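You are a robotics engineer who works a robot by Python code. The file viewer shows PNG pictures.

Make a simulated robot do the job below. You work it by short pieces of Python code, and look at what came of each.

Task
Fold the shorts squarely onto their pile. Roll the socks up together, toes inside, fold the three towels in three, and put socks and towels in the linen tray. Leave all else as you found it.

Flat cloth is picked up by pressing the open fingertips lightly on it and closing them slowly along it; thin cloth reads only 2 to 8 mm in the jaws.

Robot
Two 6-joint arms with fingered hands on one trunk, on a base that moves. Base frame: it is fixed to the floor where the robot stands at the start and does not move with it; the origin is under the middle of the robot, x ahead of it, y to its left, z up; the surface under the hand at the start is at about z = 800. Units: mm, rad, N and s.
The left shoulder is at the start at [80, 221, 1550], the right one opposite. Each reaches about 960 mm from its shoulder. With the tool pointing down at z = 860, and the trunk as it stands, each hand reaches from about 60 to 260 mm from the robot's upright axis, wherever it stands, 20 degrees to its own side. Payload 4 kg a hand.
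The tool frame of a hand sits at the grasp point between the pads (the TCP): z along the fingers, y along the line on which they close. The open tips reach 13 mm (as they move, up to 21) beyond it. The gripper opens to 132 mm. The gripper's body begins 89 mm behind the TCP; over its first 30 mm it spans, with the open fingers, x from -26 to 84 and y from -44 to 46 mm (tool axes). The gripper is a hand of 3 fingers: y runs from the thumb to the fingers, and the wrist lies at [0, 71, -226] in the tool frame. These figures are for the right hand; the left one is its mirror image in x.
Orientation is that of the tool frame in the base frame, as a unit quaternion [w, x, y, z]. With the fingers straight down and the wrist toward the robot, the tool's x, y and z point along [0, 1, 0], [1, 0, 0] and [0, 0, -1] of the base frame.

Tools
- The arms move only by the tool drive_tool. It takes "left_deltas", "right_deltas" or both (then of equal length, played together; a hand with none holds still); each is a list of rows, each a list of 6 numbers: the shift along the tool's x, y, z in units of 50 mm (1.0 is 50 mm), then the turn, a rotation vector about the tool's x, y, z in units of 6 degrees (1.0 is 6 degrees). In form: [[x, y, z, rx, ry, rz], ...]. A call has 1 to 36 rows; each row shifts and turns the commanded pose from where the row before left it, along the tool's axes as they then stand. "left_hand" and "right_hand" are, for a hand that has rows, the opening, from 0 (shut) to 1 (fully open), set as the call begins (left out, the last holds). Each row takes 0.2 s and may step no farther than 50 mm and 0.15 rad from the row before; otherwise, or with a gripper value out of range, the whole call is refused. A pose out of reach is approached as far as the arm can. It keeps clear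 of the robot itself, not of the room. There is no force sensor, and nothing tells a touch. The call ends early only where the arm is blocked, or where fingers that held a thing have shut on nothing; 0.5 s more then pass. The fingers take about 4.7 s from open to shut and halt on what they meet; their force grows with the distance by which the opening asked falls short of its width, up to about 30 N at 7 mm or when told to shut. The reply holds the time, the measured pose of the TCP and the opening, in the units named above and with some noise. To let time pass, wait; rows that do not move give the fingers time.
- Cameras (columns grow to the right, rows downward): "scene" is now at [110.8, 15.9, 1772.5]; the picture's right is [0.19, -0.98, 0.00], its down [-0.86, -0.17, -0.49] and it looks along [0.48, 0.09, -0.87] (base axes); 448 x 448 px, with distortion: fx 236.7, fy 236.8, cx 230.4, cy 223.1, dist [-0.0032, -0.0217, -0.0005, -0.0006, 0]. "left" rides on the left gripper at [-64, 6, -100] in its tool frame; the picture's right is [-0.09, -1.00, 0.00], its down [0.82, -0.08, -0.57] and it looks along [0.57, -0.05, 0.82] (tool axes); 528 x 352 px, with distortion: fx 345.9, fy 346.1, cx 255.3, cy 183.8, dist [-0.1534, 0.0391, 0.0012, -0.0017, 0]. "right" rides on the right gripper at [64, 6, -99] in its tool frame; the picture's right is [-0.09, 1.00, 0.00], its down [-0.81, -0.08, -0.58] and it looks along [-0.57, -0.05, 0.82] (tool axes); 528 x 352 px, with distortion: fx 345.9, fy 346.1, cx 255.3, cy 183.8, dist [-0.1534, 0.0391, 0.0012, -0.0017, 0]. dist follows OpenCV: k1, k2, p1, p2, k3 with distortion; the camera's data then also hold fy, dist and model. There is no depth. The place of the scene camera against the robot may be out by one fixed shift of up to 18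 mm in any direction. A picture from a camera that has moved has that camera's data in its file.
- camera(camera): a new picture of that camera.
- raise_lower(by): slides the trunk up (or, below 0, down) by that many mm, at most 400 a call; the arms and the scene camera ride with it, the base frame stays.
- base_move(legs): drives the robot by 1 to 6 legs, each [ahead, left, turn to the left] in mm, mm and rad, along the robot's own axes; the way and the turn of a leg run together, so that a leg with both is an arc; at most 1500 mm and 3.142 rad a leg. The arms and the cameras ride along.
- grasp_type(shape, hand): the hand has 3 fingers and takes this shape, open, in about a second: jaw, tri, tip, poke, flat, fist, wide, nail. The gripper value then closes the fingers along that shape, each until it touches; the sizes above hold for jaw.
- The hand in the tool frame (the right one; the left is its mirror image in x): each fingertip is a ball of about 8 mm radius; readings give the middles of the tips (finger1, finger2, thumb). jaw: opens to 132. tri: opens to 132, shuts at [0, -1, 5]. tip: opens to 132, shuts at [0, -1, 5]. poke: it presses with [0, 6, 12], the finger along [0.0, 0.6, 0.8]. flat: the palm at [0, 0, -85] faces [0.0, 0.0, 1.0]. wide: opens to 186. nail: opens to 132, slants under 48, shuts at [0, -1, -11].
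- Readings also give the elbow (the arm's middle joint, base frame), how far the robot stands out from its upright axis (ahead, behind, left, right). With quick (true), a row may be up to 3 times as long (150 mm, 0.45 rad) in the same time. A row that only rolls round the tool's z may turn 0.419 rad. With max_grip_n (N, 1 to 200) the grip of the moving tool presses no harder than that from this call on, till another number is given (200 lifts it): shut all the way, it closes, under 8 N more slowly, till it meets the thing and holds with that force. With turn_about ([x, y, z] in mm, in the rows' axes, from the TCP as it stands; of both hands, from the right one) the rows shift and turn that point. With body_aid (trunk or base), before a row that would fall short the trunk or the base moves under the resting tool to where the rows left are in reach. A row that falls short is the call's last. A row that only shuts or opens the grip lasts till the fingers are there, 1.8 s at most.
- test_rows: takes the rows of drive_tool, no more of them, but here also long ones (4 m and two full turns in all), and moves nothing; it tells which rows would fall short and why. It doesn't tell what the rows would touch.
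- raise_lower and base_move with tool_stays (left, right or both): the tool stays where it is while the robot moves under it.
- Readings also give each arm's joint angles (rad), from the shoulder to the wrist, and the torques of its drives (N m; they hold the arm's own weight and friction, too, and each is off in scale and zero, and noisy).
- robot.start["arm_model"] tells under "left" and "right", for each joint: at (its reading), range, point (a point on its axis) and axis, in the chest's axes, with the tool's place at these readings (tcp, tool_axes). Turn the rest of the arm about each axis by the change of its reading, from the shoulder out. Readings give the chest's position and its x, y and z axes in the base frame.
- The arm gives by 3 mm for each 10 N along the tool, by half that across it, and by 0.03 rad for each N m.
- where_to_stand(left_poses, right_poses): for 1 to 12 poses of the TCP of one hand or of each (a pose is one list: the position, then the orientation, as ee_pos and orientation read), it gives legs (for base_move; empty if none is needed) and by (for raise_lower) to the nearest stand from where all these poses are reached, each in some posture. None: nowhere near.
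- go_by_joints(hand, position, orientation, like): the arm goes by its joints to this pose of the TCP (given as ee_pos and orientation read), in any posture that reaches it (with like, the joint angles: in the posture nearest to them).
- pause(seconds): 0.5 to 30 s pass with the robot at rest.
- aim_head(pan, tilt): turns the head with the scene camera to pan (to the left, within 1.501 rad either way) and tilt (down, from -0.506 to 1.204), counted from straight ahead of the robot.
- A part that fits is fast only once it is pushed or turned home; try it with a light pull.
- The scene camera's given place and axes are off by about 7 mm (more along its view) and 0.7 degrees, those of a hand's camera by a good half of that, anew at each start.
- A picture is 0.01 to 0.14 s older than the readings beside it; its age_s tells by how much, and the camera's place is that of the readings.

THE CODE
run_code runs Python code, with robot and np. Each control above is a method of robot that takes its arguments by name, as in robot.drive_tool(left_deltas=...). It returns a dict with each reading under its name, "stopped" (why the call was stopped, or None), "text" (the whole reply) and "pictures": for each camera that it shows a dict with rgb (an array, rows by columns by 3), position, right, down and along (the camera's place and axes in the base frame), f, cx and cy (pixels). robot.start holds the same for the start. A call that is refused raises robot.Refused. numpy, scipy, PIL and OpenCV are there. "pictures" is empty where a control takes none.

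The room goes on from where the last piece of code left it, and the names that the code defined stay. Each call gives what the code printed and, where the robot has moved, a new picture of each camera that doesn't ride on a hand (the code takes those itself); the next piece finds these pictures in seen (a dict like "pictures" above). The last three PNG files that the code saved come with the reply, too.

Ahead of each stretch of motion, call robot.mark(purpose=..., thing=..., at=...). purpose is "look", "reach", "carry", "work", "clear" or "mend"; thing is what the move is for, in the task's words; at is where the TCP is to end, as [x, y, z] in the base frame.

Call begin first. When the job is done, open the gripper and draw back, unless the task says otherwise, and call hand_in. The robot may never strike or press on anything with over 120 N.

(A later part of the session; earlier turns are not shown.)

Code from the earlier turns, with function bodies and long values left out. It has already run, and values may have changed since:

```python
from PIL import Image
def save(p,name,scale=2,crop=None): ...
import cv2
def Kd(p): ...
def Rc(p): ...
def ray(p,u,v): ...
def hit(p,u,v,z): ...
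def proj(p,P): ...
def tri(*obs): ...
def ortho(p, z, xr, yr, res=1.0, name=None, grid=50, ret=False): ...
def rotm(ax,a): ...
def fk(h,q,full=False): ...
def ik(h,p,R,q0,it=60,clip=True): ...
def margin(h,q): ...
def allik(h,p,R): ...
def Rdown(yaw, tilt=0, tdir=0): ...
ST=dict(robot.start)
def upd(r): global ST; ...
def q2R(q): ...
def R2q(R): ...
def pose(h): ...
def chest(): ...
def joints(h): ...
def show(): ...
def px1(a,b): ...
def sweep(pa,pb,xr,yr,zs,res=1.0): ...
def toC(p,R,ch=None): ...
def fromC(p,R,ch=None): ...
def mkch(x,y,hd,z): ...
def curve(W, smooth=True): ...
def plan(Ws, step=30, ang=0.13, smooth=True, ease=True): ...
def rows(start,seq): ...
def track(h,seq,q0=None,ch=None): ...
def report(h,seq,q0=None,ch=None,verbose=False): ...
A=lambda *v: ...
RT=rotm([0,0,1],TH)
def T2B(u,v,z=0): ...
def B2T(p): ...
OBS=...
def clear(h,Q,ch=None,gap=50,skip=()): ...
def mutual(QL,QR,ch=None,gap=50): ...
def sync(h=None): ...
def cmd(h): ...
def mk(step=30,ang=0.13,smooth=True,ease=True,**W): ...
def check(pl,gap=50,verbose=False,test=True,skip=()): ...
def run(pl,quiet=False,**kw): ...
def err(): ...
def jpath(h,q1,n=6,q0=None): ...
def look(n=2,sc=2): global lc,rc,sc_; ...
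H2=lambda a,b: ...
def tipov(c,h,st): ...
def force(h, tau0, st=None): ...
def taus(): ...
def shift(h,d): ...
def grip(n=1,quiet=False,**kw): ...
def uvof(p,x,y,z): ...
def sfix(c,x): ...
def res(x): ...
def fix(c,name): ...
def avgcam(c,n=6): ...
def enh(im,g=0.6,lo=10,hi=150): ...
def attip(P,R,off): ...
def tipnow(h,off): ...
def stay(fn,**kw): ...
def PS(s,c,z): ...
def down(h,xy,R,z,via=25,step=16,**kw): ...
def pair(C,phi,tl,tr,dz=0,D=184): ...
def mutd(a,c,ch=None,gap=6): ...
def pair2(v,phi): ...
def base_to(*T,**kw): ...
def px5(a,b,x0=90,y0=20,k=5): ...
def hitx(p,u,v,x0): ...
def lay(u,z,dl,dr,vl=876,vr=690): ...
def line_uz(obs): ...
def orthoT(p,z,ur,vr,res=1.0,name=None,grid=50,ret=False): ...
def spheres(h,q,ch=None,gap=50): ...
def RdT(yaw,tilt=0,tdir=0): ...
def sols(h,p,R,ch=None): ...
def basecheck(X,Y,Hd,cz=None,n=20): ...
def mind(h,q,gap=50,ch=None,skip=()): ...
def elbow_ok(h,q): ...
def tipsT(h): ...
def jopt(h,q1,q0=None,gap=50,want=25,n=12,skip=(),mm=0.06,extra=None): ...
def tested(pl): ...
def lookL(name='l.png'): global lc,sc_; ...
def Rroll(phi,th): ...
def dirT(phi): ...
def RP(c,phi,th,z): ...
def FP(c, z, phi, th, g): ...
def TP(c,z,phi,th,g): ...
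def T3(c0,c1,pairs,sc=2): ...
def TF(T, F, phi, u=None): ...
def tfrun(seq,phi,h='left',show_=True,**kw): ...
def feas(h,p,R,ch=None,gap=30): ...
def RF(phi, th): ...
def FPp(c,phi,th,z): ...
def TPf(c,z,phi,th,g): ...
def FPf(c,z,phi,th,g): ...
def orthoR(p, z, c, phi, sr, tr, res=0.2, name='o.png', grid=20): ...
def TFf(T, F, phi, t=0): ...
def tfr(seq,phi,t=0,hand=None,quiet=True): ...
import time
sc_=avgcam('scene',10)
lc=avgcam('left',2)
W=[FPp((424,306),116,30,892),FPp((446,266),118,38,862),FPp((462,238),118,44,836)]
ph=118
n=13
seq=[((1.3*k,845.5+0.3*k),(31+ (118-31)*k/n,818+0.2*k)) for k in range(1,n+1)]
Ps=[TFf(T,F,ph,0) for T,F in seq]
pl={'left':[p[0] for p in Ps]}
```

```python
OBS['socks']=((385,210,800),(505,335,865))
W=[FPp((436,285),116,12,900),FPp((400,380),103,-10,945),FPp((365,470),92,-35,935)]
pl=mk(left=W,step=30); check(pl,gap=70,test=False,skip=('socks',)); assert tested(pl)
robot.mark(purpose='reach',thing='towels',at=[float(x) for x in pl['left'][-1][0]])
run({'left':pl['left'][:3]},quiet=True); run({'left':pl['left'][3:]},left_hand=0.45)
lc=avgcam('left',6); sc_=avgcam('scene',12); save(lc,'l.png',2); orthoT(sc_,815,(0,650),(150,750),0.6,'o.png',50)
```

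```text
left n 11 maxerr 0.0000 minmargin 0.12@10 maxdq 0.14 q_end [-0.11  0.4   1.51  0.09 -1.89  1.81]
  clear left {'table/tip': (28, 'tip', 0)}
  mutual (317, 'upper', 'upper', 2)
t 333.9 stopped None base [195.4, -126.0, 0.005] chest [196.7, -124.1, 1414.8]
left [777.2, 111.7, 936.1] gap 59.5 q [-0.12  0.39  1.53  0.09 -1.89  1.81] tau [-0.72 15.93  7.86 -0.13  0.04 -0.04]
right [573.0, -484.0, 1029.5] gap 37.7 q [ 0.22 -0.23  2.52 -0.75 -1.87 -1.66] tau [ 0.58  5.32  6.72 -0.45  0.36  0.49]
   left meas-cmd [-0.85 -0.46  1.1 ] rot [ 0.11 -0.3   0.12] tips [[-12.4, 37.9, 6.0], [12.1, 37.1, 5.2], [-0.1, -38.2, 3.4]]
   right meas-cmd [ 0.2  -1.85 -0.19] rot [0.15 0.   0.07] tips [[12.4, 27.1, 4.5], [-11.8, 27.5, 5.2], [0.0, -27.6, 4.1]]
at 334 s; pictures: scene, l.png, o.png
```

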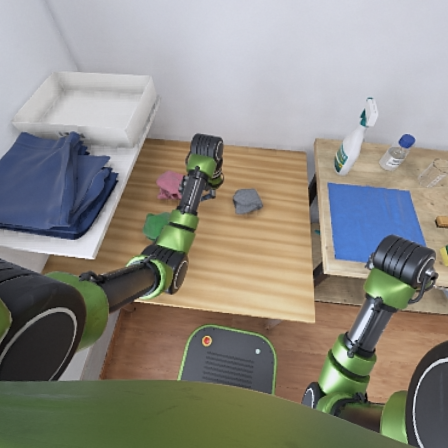

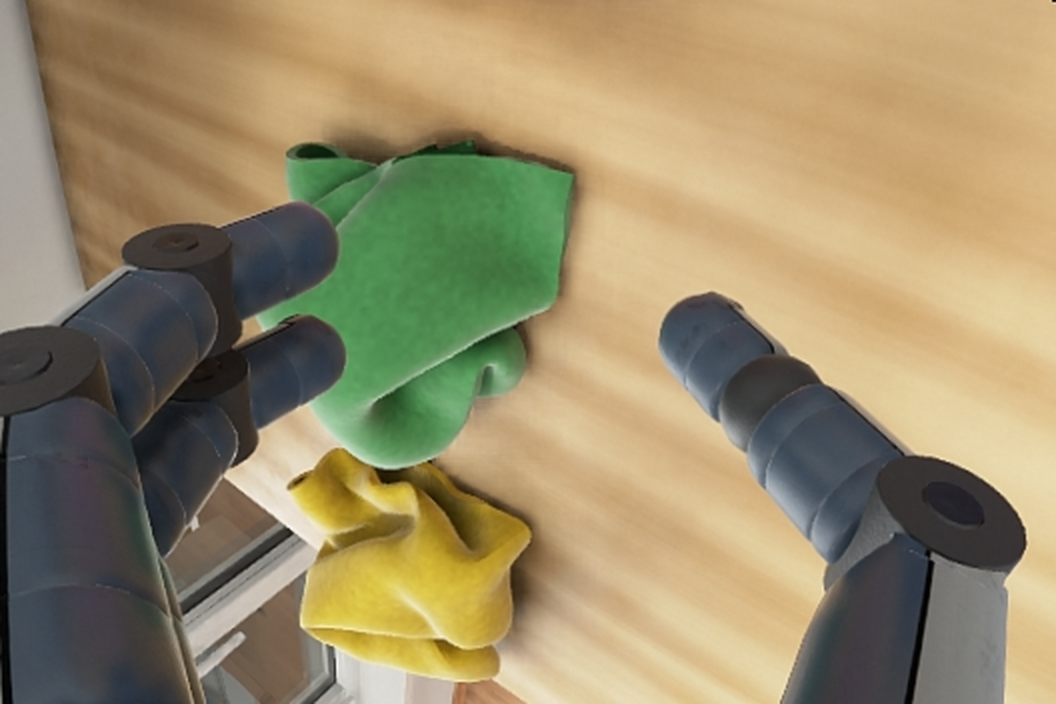

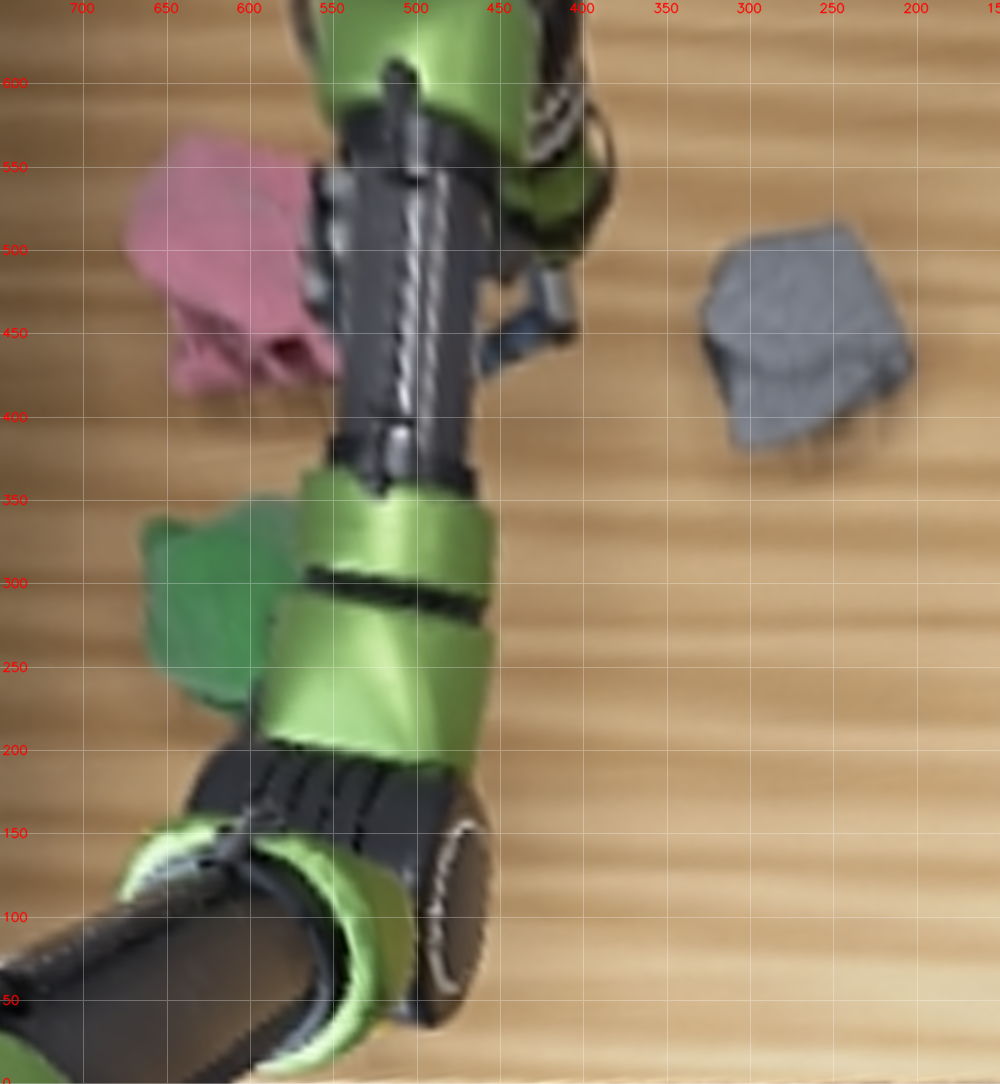

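```python
def zoom(c,box,sc=5,name='z.png',gam=0.8,sharp=0.8,gain=1.0):
    im=np.asarray(c['rgb']).astype(np.float32)[box[1]:box[3],box[0]:box[2]]
    im=cv2.resize(im,None,fx=sc,fy=sc,interpolation=cv2.INTER_CUBIC); im=im+sharp*(im-cv2.GaussianBlur(im,(0,0),sc*1.5))
    im=(255*(np.clip(im*gain,0,255)/255)**gam).astype(np.uint8).copy()
    for x in range((box[0]//20+1)*20,box[2],20): cv2.putText(im,str(x),(int((x-box[0]+.5)*sc)-12,12),0,0.4,(255,0,0)); cv2.line(im,(int((x-box[0]+.5)*sc),14),(int((x-box[0]+.5)*sc),20),(255,0,0))
    for y in range((box[1]//20+1)*20,box[3],20): cv2.putText(im,str(y),(0,int((y-box[1]+.5)*sc)+4),0,0.4,(255,0,0)); cv2.line(im,(26,int((y-box[1]+.5)*sc)),(32,int((y-box[1]+.5)*sc)),(255,0,0))
    Image.fromarray(im).save(name)
def H(c,*px,zs=(803,820,840)):
    for p in px: print(p,[B2T(hit(c,p[0],p[1],z)).round(0).tolist() for z in zs])
zoom(lc,(115,55,305,245),5.5,'z.png'); zoom(lc,(130,210,280,350),6,'z2.png')
H(lc,(286,86),(278,152),(230,77),(236,71),(145,76),(262,175))
```

```text
(286, 86) [[343.0, 529.0, 803.0], [350.0, 521.0, 820.0], [358.0, 510.0, 840.0]]
(278, 152) [[288.0, 526.0, 803.0], [299.0, 517.0, 820.0], [312.0, 507.0, 840.0]]
(230, 77) [[335.0, 581.0, 803.0], [342.0, 568.0, 820.0], [351.0, 553.0, 840.0]]
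(236, 71) [[341.0, 576.0, 803.0], [348.0, 563.0, 820.0], [356.0, 549.0, 840.0]]
(145, 76) [[306.0, 687.0, 803.0], [315.0, 666.0, 820.0], [327.0, 641.0, 840.0]]
(262, 175) [[260.0, 537.0, 803.0], [273.0, 528.0, 820.0], [288.0, 517.0, 840.0]]
at 334 s; pictures: z.png, z2.png
```

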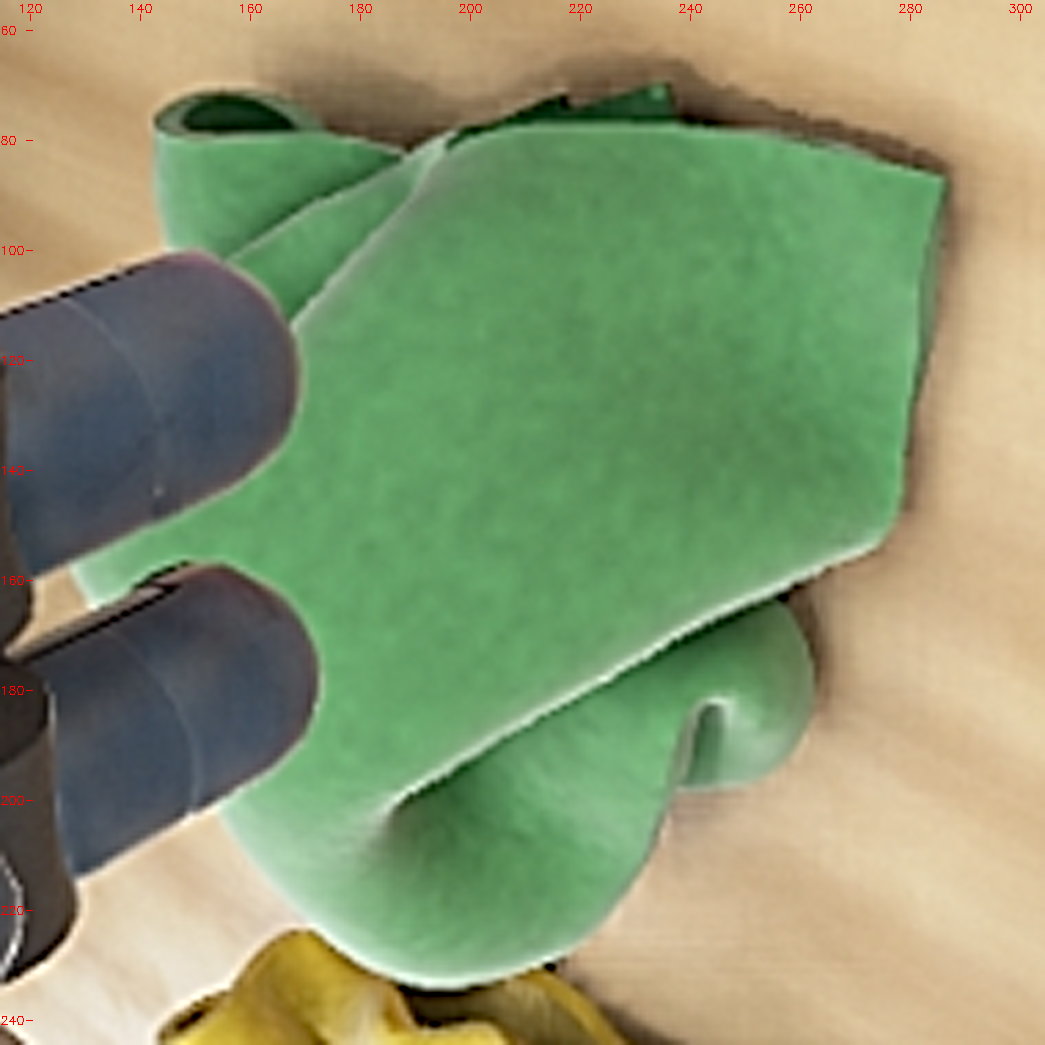

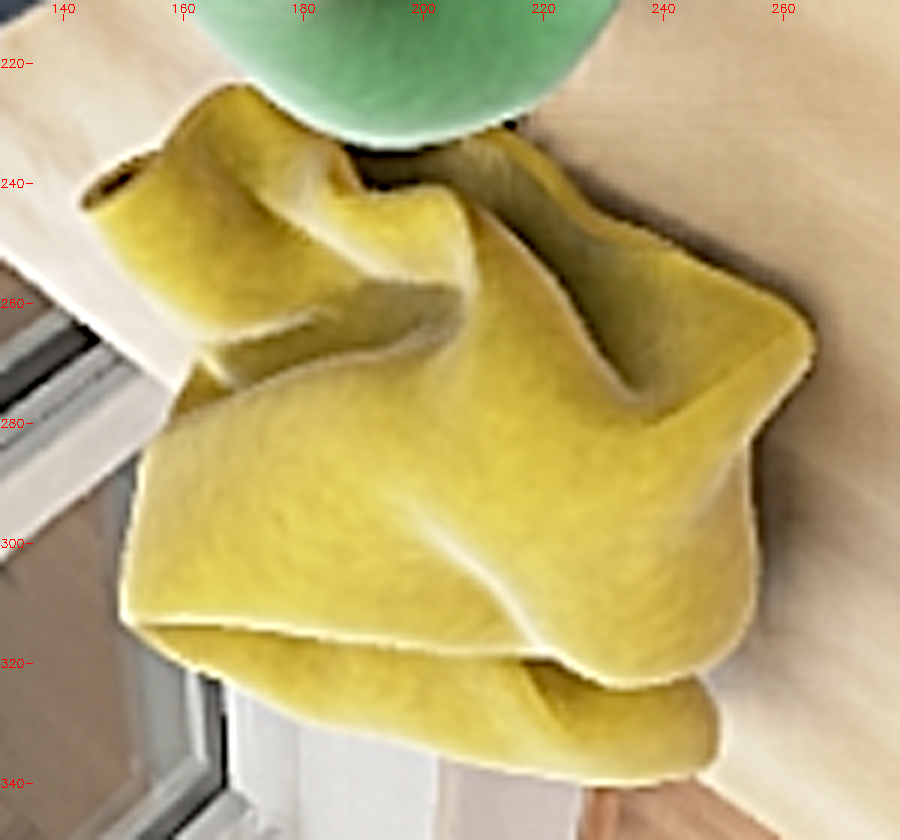

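```python
ORG=(325,545); ph=91
Pa=TFf((-30,850),(20,878),ph); Pb=TFf((-26,810),(22,830),ph); print(Pb[1:])
pl=mk(left=[Pa[0],Pb[0]],step=22); check(pl,gap=40,test=False,skip=('towels',)); assert tested(pl)
robot.mark(purpose='reach',thing='towels',at=[float(x) for x in Pb[0][0]])
run(pl,left_hand=float(Pb[1]),quiet=True); print(tipsT('left')); lcA=avgcam('left',3); save(lcA,'l0.png',2)
```

```text
(np.float64(0.26515151515151514), np.float64(-23.721571063246806))
left n 8 maxerr 0.0000 minmargin 0.13@0 maxdq 0.05 q_end [ 0.12  0.23  1.45  0.29 -1.69  1.56]
  clear left {'table/tip': (-2, 'tip', 7), 'table': (33, 'hand5', 7), 'shelf': (25, 'wrist', 7), 'tray': (54, 'wrist', 6), 'pile': (54, 'wrist', 6)}
  mutual (318, 'upper', 'upper', 0)
[[335.6 566.9 832. ]
 [311.2 565.5 831.9]
 [324.8 519.4 811.8]]
at 336 s; pictures: scene, l0.png
```

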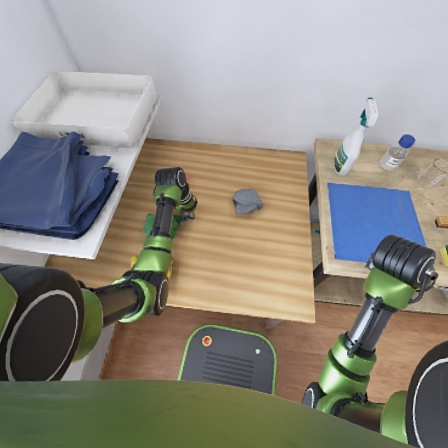

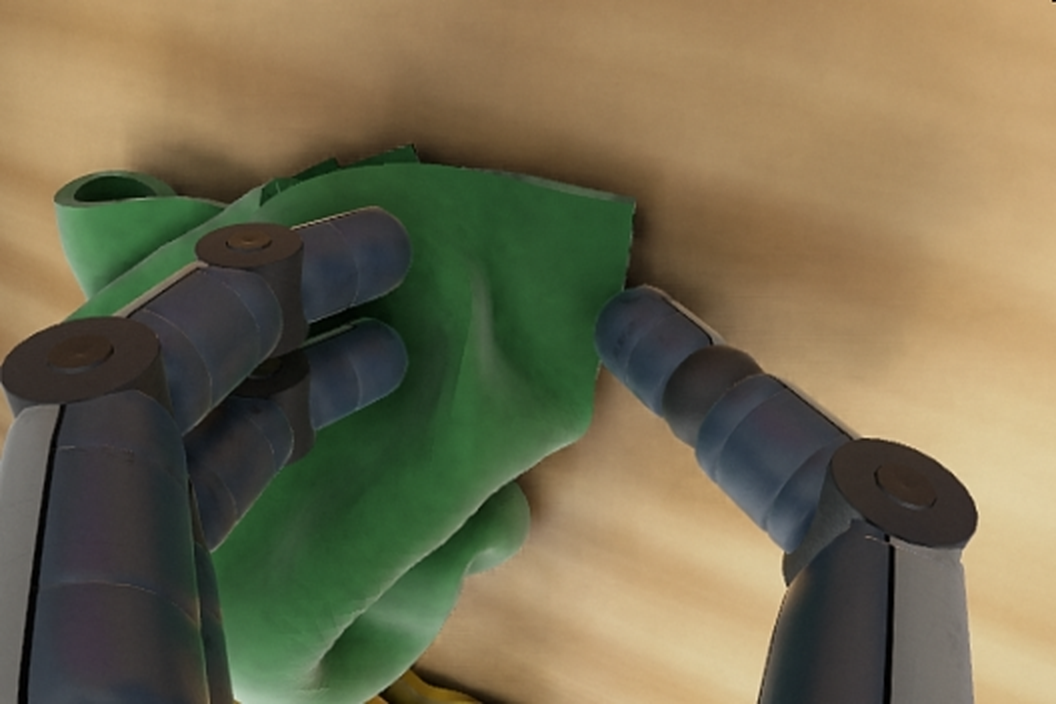

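```python
tfr([((-20,810),(21,832)),((-14,812),(20,833)),((-8,816),(19,833)),((-3,821),(18,834)),((0,826),(17,835))],ph,0,hand=0.0)
grip(1,left=0.0,quiet=True); print(ST['left_finger_gap'])
W=[FPp((322,520),91,-25,865),FPp((300,430),98,-5,965),FPp((270,350),112,20,1120),FPp((265,330),118,30,1225)]
pl=mk(left=W,step=34); check(pl,gap=10,test=False,skip=('towels',)); assert tested(pl)
robot.mark(purpose='carry',thing='towels',at=[float(x) for x in pl['left'][-1][0]])
run(pl)
time.sleep(2.5); lookL(); zoom(sc_,(150,120,290,300),6,'z.png')
```

```text
[[335.3 558.5 833. ]
 [311.6 560.9 832.7]
 [323.7 548.2 826.3]] 0.0
0.0
left n 15 maxerr 0.0000 minmargin 0.10@5 maxdq 0.11 q_end [ 0.05  0.36  2.42  0.99 -1.73  2.83]
  clear left {'table/tip': (24, 'tip', 0), 'table': (51, 'hand5', 0), 'shelf': (30, 'wrist', 0), 'tray': (50, 'wrist', 2), 'pile': (50, 'wrist', 2)}
  mutual (315, 'hand5', 'wrist', 13)
t 342.0 stopped None base [195.4, -126.0, 0.005] chest [196.4, -123.9, 1414.8]
left [686.0, -36.5, 1224.1] gap 0.0 q [ 0.03  0.36  2.44  0.97 -1.74  2.83] tau [ 0.12 13.08  4.87  0.37  0.99  0.01]
right [573.1, -483.9, 1029.5] gap 37.7 q [ 0.22 -0.23  2.52 -0.75 -1.87 -1.66] tau [ 0.58  5.    7.2  -0.49  0.38  0.52]
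   left meas-cmd [-1.55 -2.34 -0.9 ] rot [0.48 0.02 0.07] tips [[-12.4, -2.5, 3.4], [12.2, 6.4, 6.0], [-0.7, -4.4, 3.7]]
   right meas-cmd [ 0.53 -1.89 -0.32] rot [0.05 0.03 0.04] tips [[12.4, 27.1, 4.5], [-11.8, 27.5, 5.2], [0.0, -27.6, 4.1]]
at 348 s; pictures: scene, l.png, z.png
```

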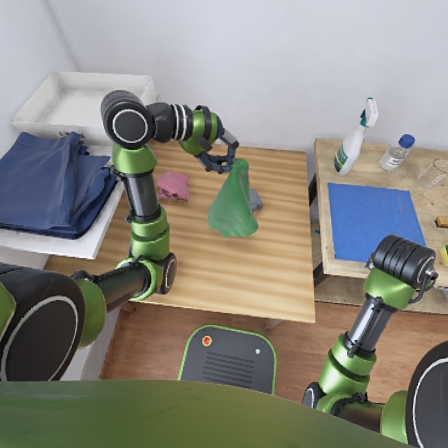

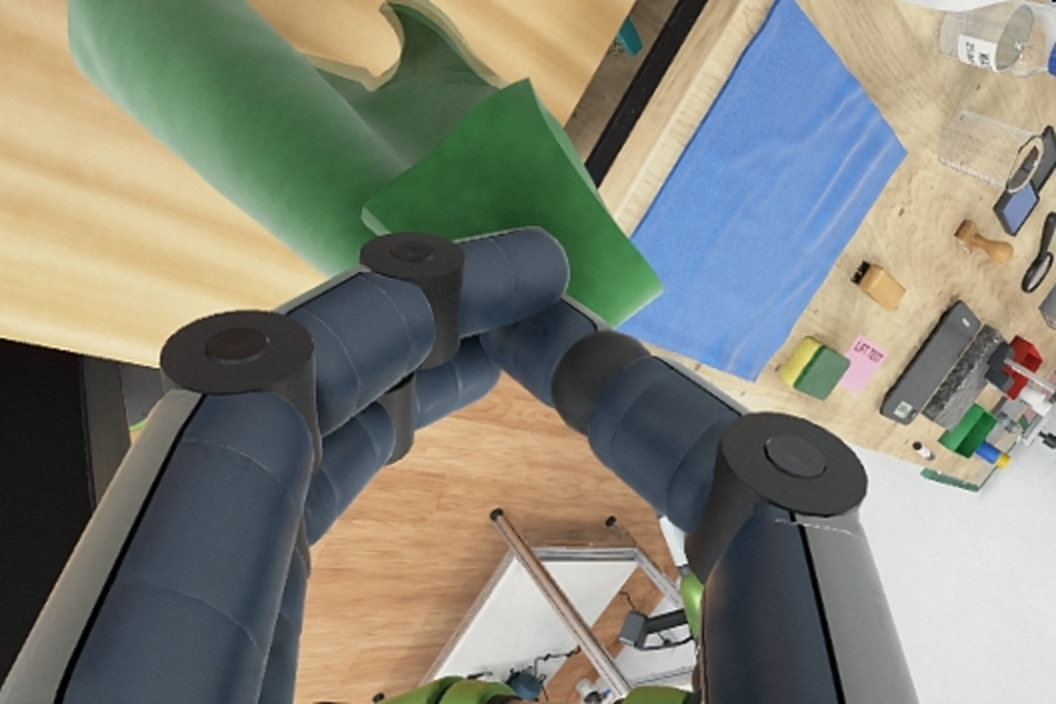

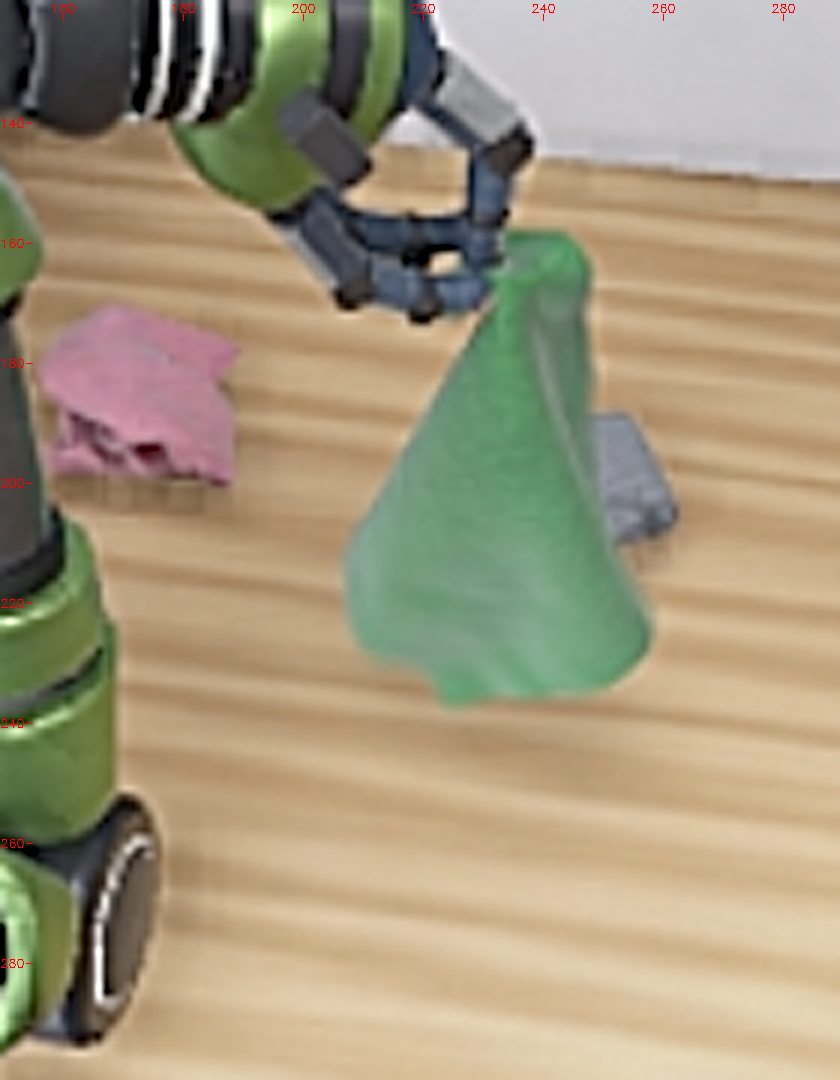

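```python
look(); print(B2T(pose('right')[0]), (pose('right')[1].T@RT).round(2))
H(sc_,(225,237),(257,222),(207,215),(245,160),zs=(850,900,950,1000,1050,1200))
H(lc,(35,15),(195,3),(263,40),(331,145),(182,108),zs=(850,900,950,1000,1050,1180,1210))
```

```text
[ 121.   -111.16 1029.5 ] [[-0.83  0.37 -0.42]
 [ 0.39  0.92  0.04]
 [ 0.4  -0.13 -0.91]]
(225, 237) [[253.0, 334.0, 850.0], [229.0, 330.0, 900.0], [205.0, 326.0, 950.0], [181.0, 322.0, 1000.0], [157.0, 318.0, 1050.0], [86.0, 306.0, 1200.0]]
(257, 222) [[331.0, 221.0, 850.0], [302.0, 225.0, 900.0], [273.0, 228.0, 950.0], [244.0, 231.0, 1000.0], [215.0, 234.0, 1050.0], [129.0, 244.0, 1200.0]]
(207, 215) [[338.0, 416.0, 850.0], [309.0, 407.0, 900.0], [279.0, 398.0, 950.0], [250.0, 388.0, 1000.0], [221.0, 379.0, 1050.0], [133.0, 352.0, 1200.0]]
(245, 160) [[642.0, 296.0, 850.0], [593.0, 294.0, 900.0], [545.0, 293.0, 950.0], [496.0, 291.0, 1000.0], [447.0, 290.0, 1050.0], [302.0, 285.0, 1200.0]]
(35, 15) [[228.0, 383.0, 850.0], [235.0, 385.0, 900.0], [242.0, 388.0, 950.0], [250.0, 390.0, 1000.0], [257.0, 392.0, 1050.0], [275.0, 397.0, 1180.0], [279.0, 399.0, 1210.0]]
(195, 3) [[325.0, 218.0, 850.0], [321.0, 238.0, 900.0], [318.0, 258.0, 950.0], [315.0, 278.0, 1000.0], [311.0, 298.0, 1050.0], [302.0, 350.0, 1180.0], [300.0, 362.0, 1210.0]]
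(263, 40) [[330.0, 96.0, 850.0], [326.0, 130.0, 900.0], [322.0, 163.0, 950.0], [318.0, 196.0, 1000.0], [314.0, 229.0, 1050.0], [304.0, 316.0, 1180.0], [302.0, 336.0, 1210.0]]
(331, 145) [[228.0, -177.0, 850.0], [235.0, -114.0, 900.0], [242.0, -51.0, 950.0], [250.0, 12.0, 1000.0], [257.0, 75.0, 1050.0], [275.0, 238.0, 1180.0], [279.0, 276.0, 1210.0]]
(182, 108) [[186.0, 166.0, 850.0], [198.0, 192.0, 900.0], [209.0, 218.0, 950.0], [221.0, 243.0, 1000.0], [233.0, 269.0, 1050.0], [263.0, 336.0, 1180.0], [270.0, 351.0, 1210.0]]
at 348 s; pictures: hands.png
```

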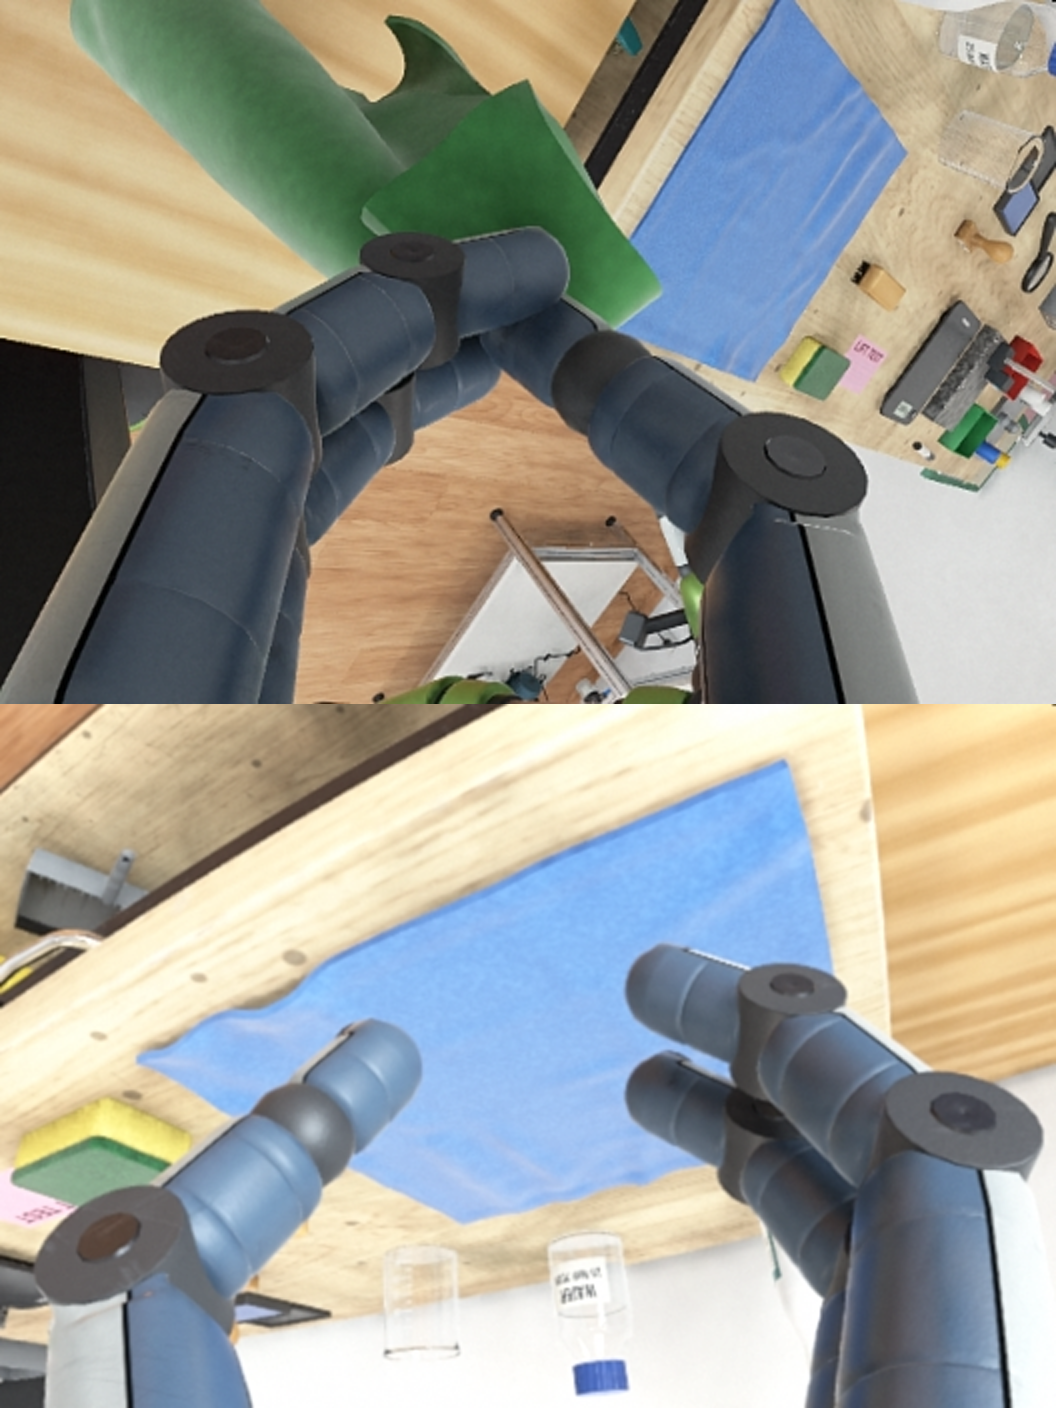

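```python
OBS['towels']=((40,512,800),(175,690,868)); OBS['pink']=((415,512,800),(580,690,868))
W=[FPp((335,400),130,25,1150),FPp((310,372),130,24,1105),FPp((235,290),128,18,1005),FPp((160,210),122,10,905),FPp((105,152),118,0,835)]
pl=mk(left=W,step=30); check(pl,gap=10)
```

```text
left n 21 maxerr 0.0000 minmargin 0.05@20 maxdq 0.08 q_end [-0.85 -0.09  1.84  0.13 -1.06  2.95]
  clear left {'table/tip': (20, 'tip', 20), 'shelf': (34, 'elbow', 3), 'pile': (54, 'fore', 3)}
  mutual (125, 'wrist', 'fore', 20)
  test: every row is in reach
left fingertips at the last pose, as now bent (base frame): [[553.0, -220.0, 830.0], [527.0, -224.0, 826.0], [543.0, -227.0, 829.0]]
at 348 s; pictures: scene
```

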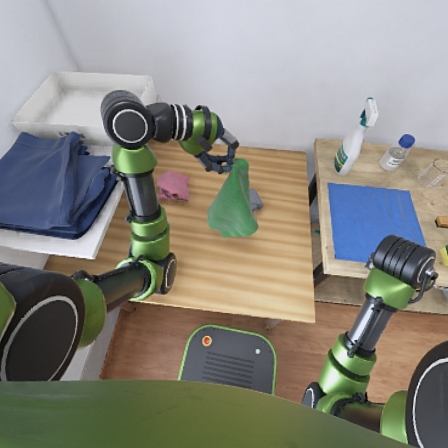

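```python
W[-1]=FPp((105,152),112,3,838)
pl=mk(left=W,step=28)
robot.mark(purpose='work',thing='towels',at=[float(x) for x in pl['left'][-1][0]])
run(pl)
lookL(); orthoT(sc_,805,(0,550),(0,600),0.6,'o.png',50)
```

```text
t 353.2 stopped None base [195.4, -126.0, 0.005] chest [195.5, -124.8, 1414.8]
left [540.9, -223.2, 836.3] gap 0.0 q [-0.83 -0.12  1.86  0.22 -1.03  2.8 ] tau [-0.81  7.53  8.34  0.28  0.64 -0.03]
right [573.2, -484.5, 1029.2] gap 37.7 q [ 0.22 -0.23  2.52 -0.75 -1.87 -1.66] tau [ 0.62  5.08  7.43 -0.42  0.39  0.46]
   left meas-cmd [ 1.2  -0.82 -1.7 ] rot [ 0.58 -0.23  0.34] tips [[-12.4, -2.5, 3.4], [12.2, 6.4, 6.0], [-0.1, -4.0, 2.5]]
   right meas-cmd [ 1.3  -1.84 -0.62] rot [0.13 0.05 0.07] tips [[12.4, 27.1, 4.5], [-11.8, 27.5, 5.2], [0.0, -27.6, 4.1]]
at 353 s; pictures: scene, l.png, o.png
```

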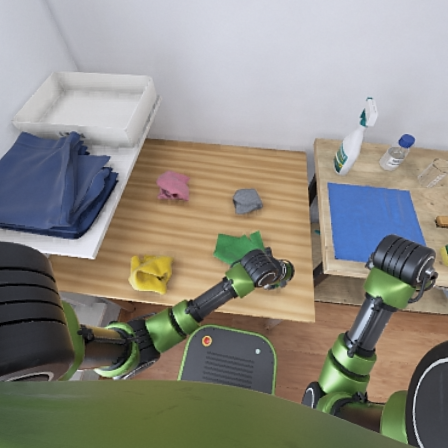

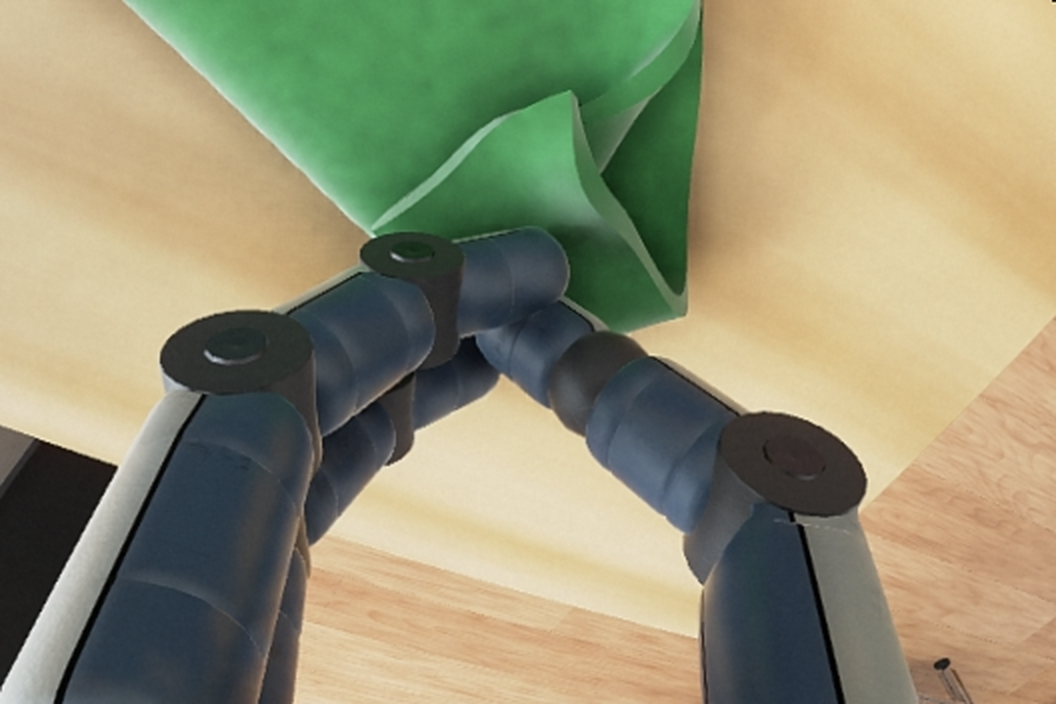

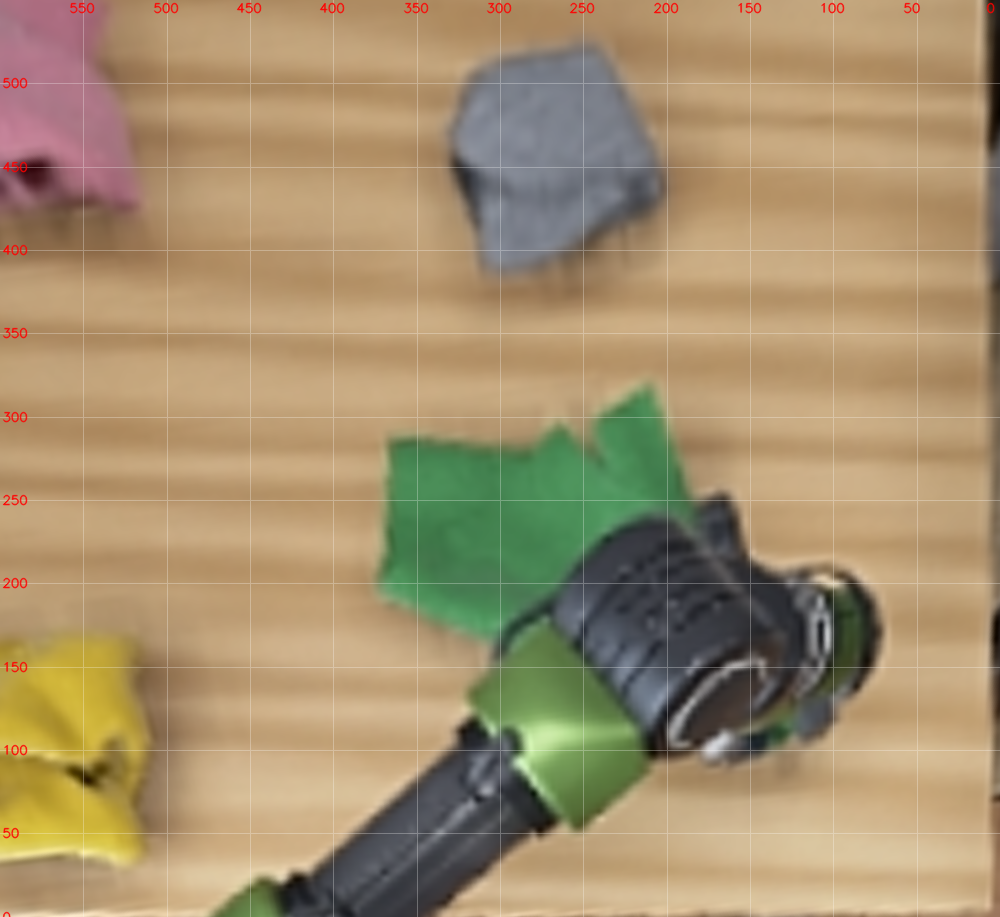

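```python
grip(1,left=0.25,quiet=True)
W=[FPp((108,160),110,3,885),FPp((220,250),102,0,925),FPp((310,315),97,-3,925)]
pl=mk(left=W,step=32); check(pl,gap=35,test=False); assert tested(pl)
robot.mark(purpose='reach',thing='towels',at=[float(x) for x in pl['left'][-1][0]])
run(pl,quiet=True)
lc=avgcam('left',4); sc_=avgcam('scene',12); save(lc,'l.png',2); orthoT(lc,808,(60,380),(100,420),0.32,'o2.png',20); orthoT(sc_,805,(0,450),(50,500),0.5,'o.png',50)
```

```text
left n 11 maxerr 0.0000 minmargin 0.22@0 maxdq 0.10 q_end [-0.19  0.24  1.71  0.6  -1.67  2.09]
  clear left {'table/tip': (37, 'tip', 0)}
  mutual (137, 'wrist', 'fore', 0)
at 357 s; pictures: scene, l.png, o2.png, o.png
```

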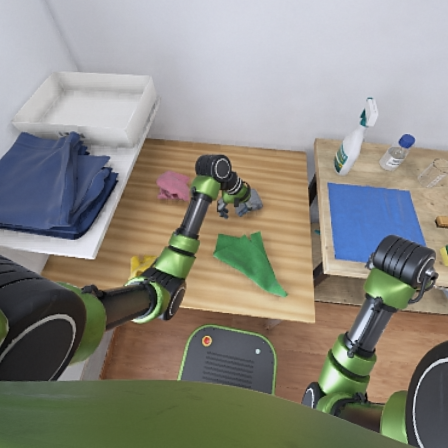

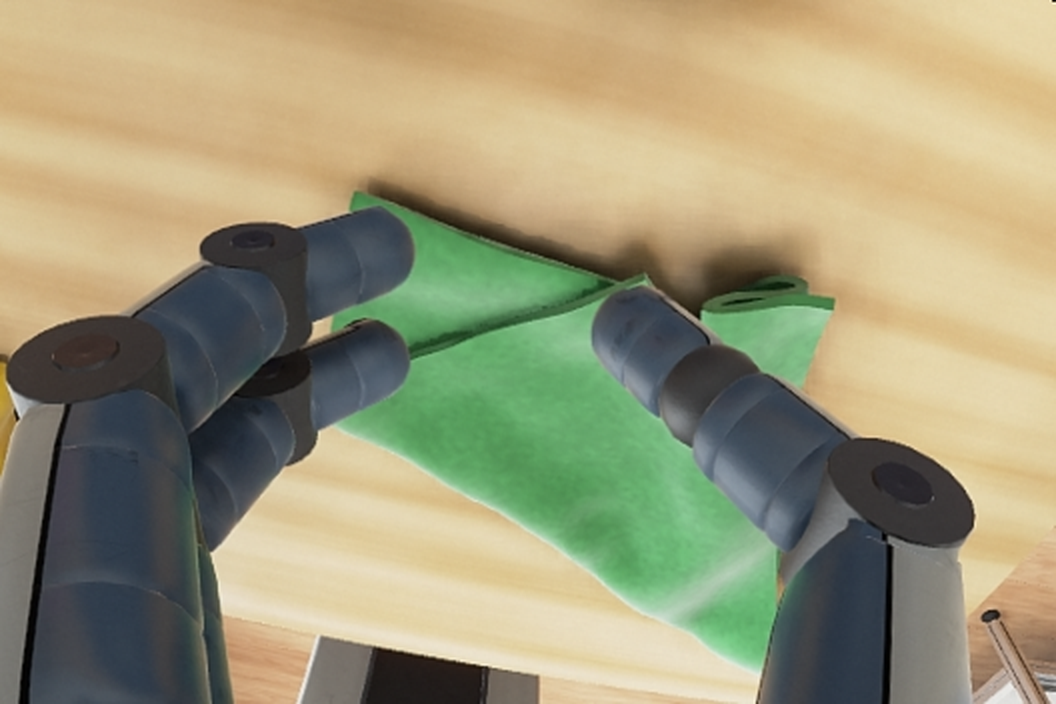

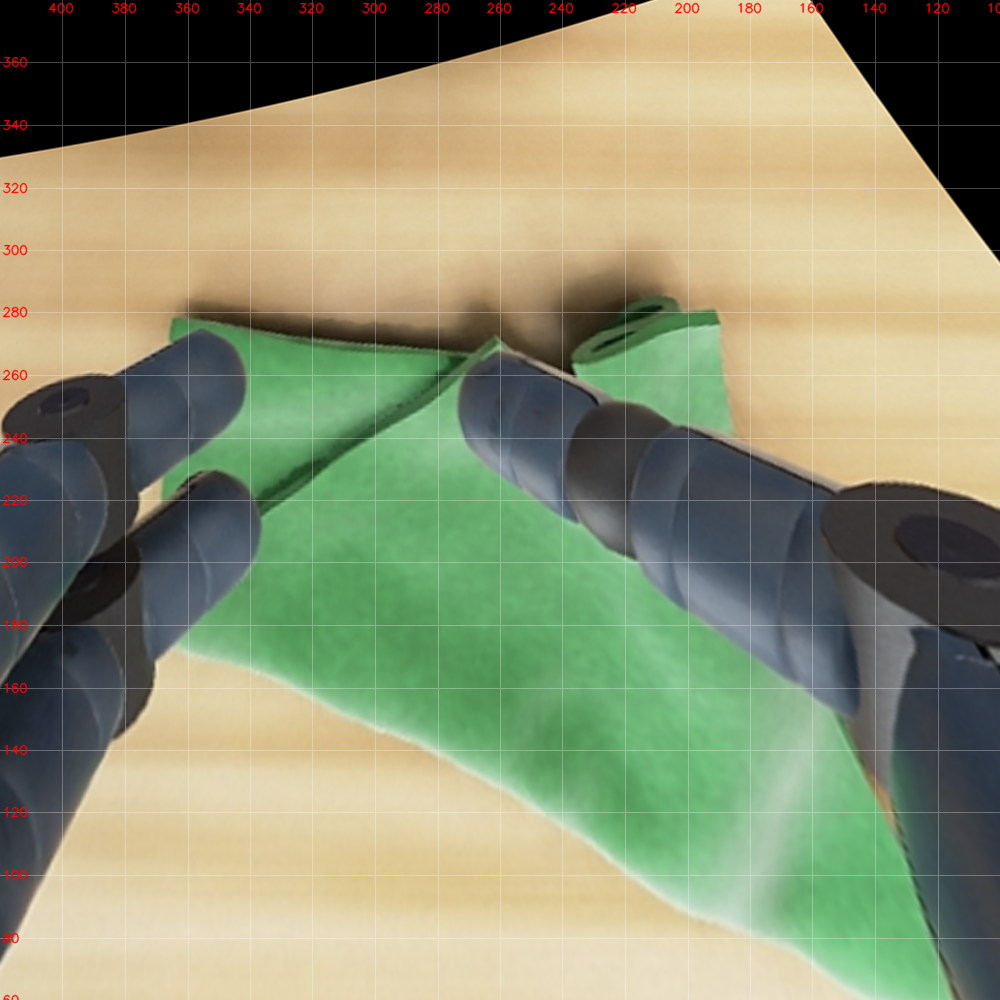

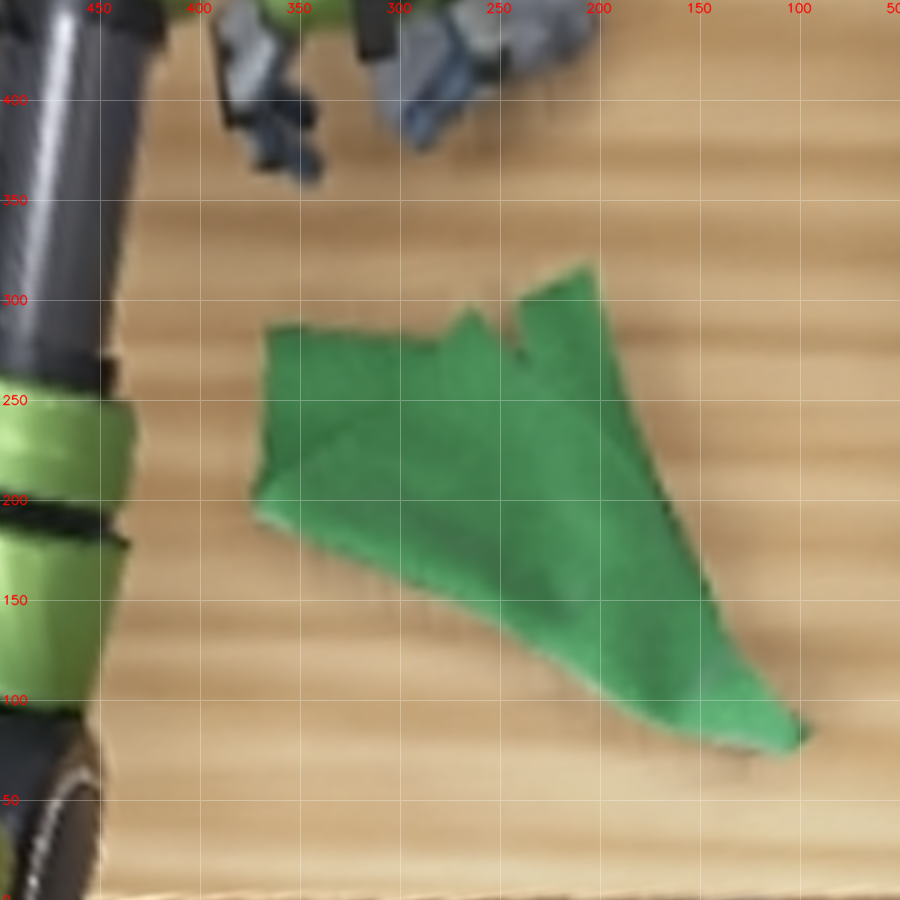

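```python
lcA=lc
def o2s(c,u,v,z=805): return proj(c,T2B(u,v,z))[0]
for n,(a,b) in {'C3':((177,96),(287,366)),'C2':((323,138),(297,264)),'C4':((417,149),(318,205))}.items():
    s=o2s(sc_,*b); X,e=tri((lc,*a),(sc_,*s)); print(n,B2T(X).round(0),e)
def RE(az,lean): return RdT(az,lean,az)
for az in(90,105,120):
    print(az,[feas('right',T2B(280,200,840),RE(az,l)) for l in(45,60,70)])
for yw in(135,145,150,155): print(yw,feas('left',T2B(252,341,818),RF(yw,0)))
print(joints('right'),joints('left'))
```

```text
C3 [281. 364. 816.] [0.9, 0.9]
C2 [283. 266. 832.] [1.4, 1.4]
C4 [296. 210. 843.] [2.1, 2.1]
90 [(0.34, 10, array([-0.16,  0.18,  1.49,  0.09, -1.66, -1.47])), (0.43, 8, array([-0.04,  0.18,  1.38,  0.35, -1.57, -1.59])), (0.48, 1, array([ 0.02,  0.2 ,  1.27,  0.52, -1.52, -1.69]))]
105 [(0.35, 10, array([-0.16,  0.26,  1.38,  0.09, -1.66, -1.73])), (0.39, 8, array([-0.06,  0.31,  1.21,  0.34, -1.61, -1.84])), (0.42, 1, array([-0.  ,  0.35,  1.05,  0.49, -1.59, -1.93]))]
120 [(0.36, 10, array([-0.18,  0.35,  1.26,  0.08, -1.64, -1.97])), (0.38, 8, array([-0.09,  0.43,  1.02,  0.31, -1.63, -2.08])), (0.42, 1, array([-0.04,  0.53,  0.78,  0.44, -1.59, -2.17]))]
135 (0.44, 3, array([-0.21, -0.07,  1.77,  0.36, -1.09,  2.56]))
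145 (0.21, 3, array([-0.25, -0.08,  1.78,  0.23, -1.03,  2.79]))
150 (0.09, 3, array([-0.26, -0.09,  1.78,  0.15, -1.01,  2.91]))
155 None
[ 0.22 -0.23  2.52 -0.75 -1.87 -1.66] [-0.2   0.24  1.73  0.59 -1.67  2.11]
at 357 s; pictures: none, as the robot has not moved
```

```python
pl=mk(left=[FPp((275,335),120,0,900),FPp((252,341),145,0,850)],right=[(T2B(230,30,985),RE(88,40)),(T2B(308,140,880),RE(108,56))],step=32)
check(pl,gap=42)
robot.mark(purpose='reach',thing='towels',at=[float(x) for x in pl['right'][-1][0]])
run(pl,left_hand=0.3,right_hand=0.3)
look()
```

```text
left n 14 maxerr 0.0001 minmargin 0.19@13 maxdq 0.08 q_end [-0.25 -0.08  1.87  0.22 -1.12  2.81]
  clear left {'table/tip': (35, 'tip', 13)}
right n 14 maxerr 0.1772 minmargin 0.00@2 maxdq 0.16 q_end [ 0.03  0.4   1.23  0.26 -1.73 -1.95]
  clear right {'table/tip': (43, 'tip', 13), 'other/tip': (48, 'tip', 8), 'table': (53, 'hand5', 13), 'other': (20, 'hand6', 13)}
  mutual (133, 'hand5', 'tip', 13)
  test: right hand would fall short: row 3, 4, 5, 6, 7 (row 3: joint 5 at its end (1 is at the shoulder); short by 9.0 mm and 0.052 rad; another posture of the arm reaches the last pose; with body_aid the robot looks for a place from which the rows are in reach)
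left fingertips at the last pose, as now bent (base frame): [[659.0, -2.0, 843.0], [646.0, -22.0, 844.0], [696.0, -38.0, 845.0]]
right fingertips at the last pose, as now bent (base frame): [[725.0, -208.0, 900.0], [747.0, -199.0, 900.0], [747.0, -232.0, 855.0]]
t 359.0 stopped None base [195.4, -126.0, 0.005] chest [196.6, -124.3, 1414.8]
left [719.1, -39.6, 918.9] gap 38.8 q [-0.19  0.17  1.8   0.56 -1.59  2.2 ] tau [ 0.27 11.96  8.39  0.44  0.24 -0.05]
right [605.3, -438.6, 1020.5] gap 39.8 q [ 0.22 -0.1   2.43 -0.55 -2.01 -1.77] tau [-0.16  7.22  6.78 -0.31  0.34  0.58]
   left meas-cmd [ 45.25 -15.55  68.9 ] rot [  1.98   1.25 -39.91] tips [[-11.3, 27.2, 5.5], [11.3, 27.9, 4.6], [0.2, -28.9, 4.0]]
   right meas-cmd [-137.74 -217.7   140.5 ] rot [-42.82 -18.57 -41.18] tips [[12.0, 28.7, 4.9], [-12.4, 27.7, 5.3], [0.1, -28.6, 4.0]]
at 359 s; pictures: scene, hands.png
```

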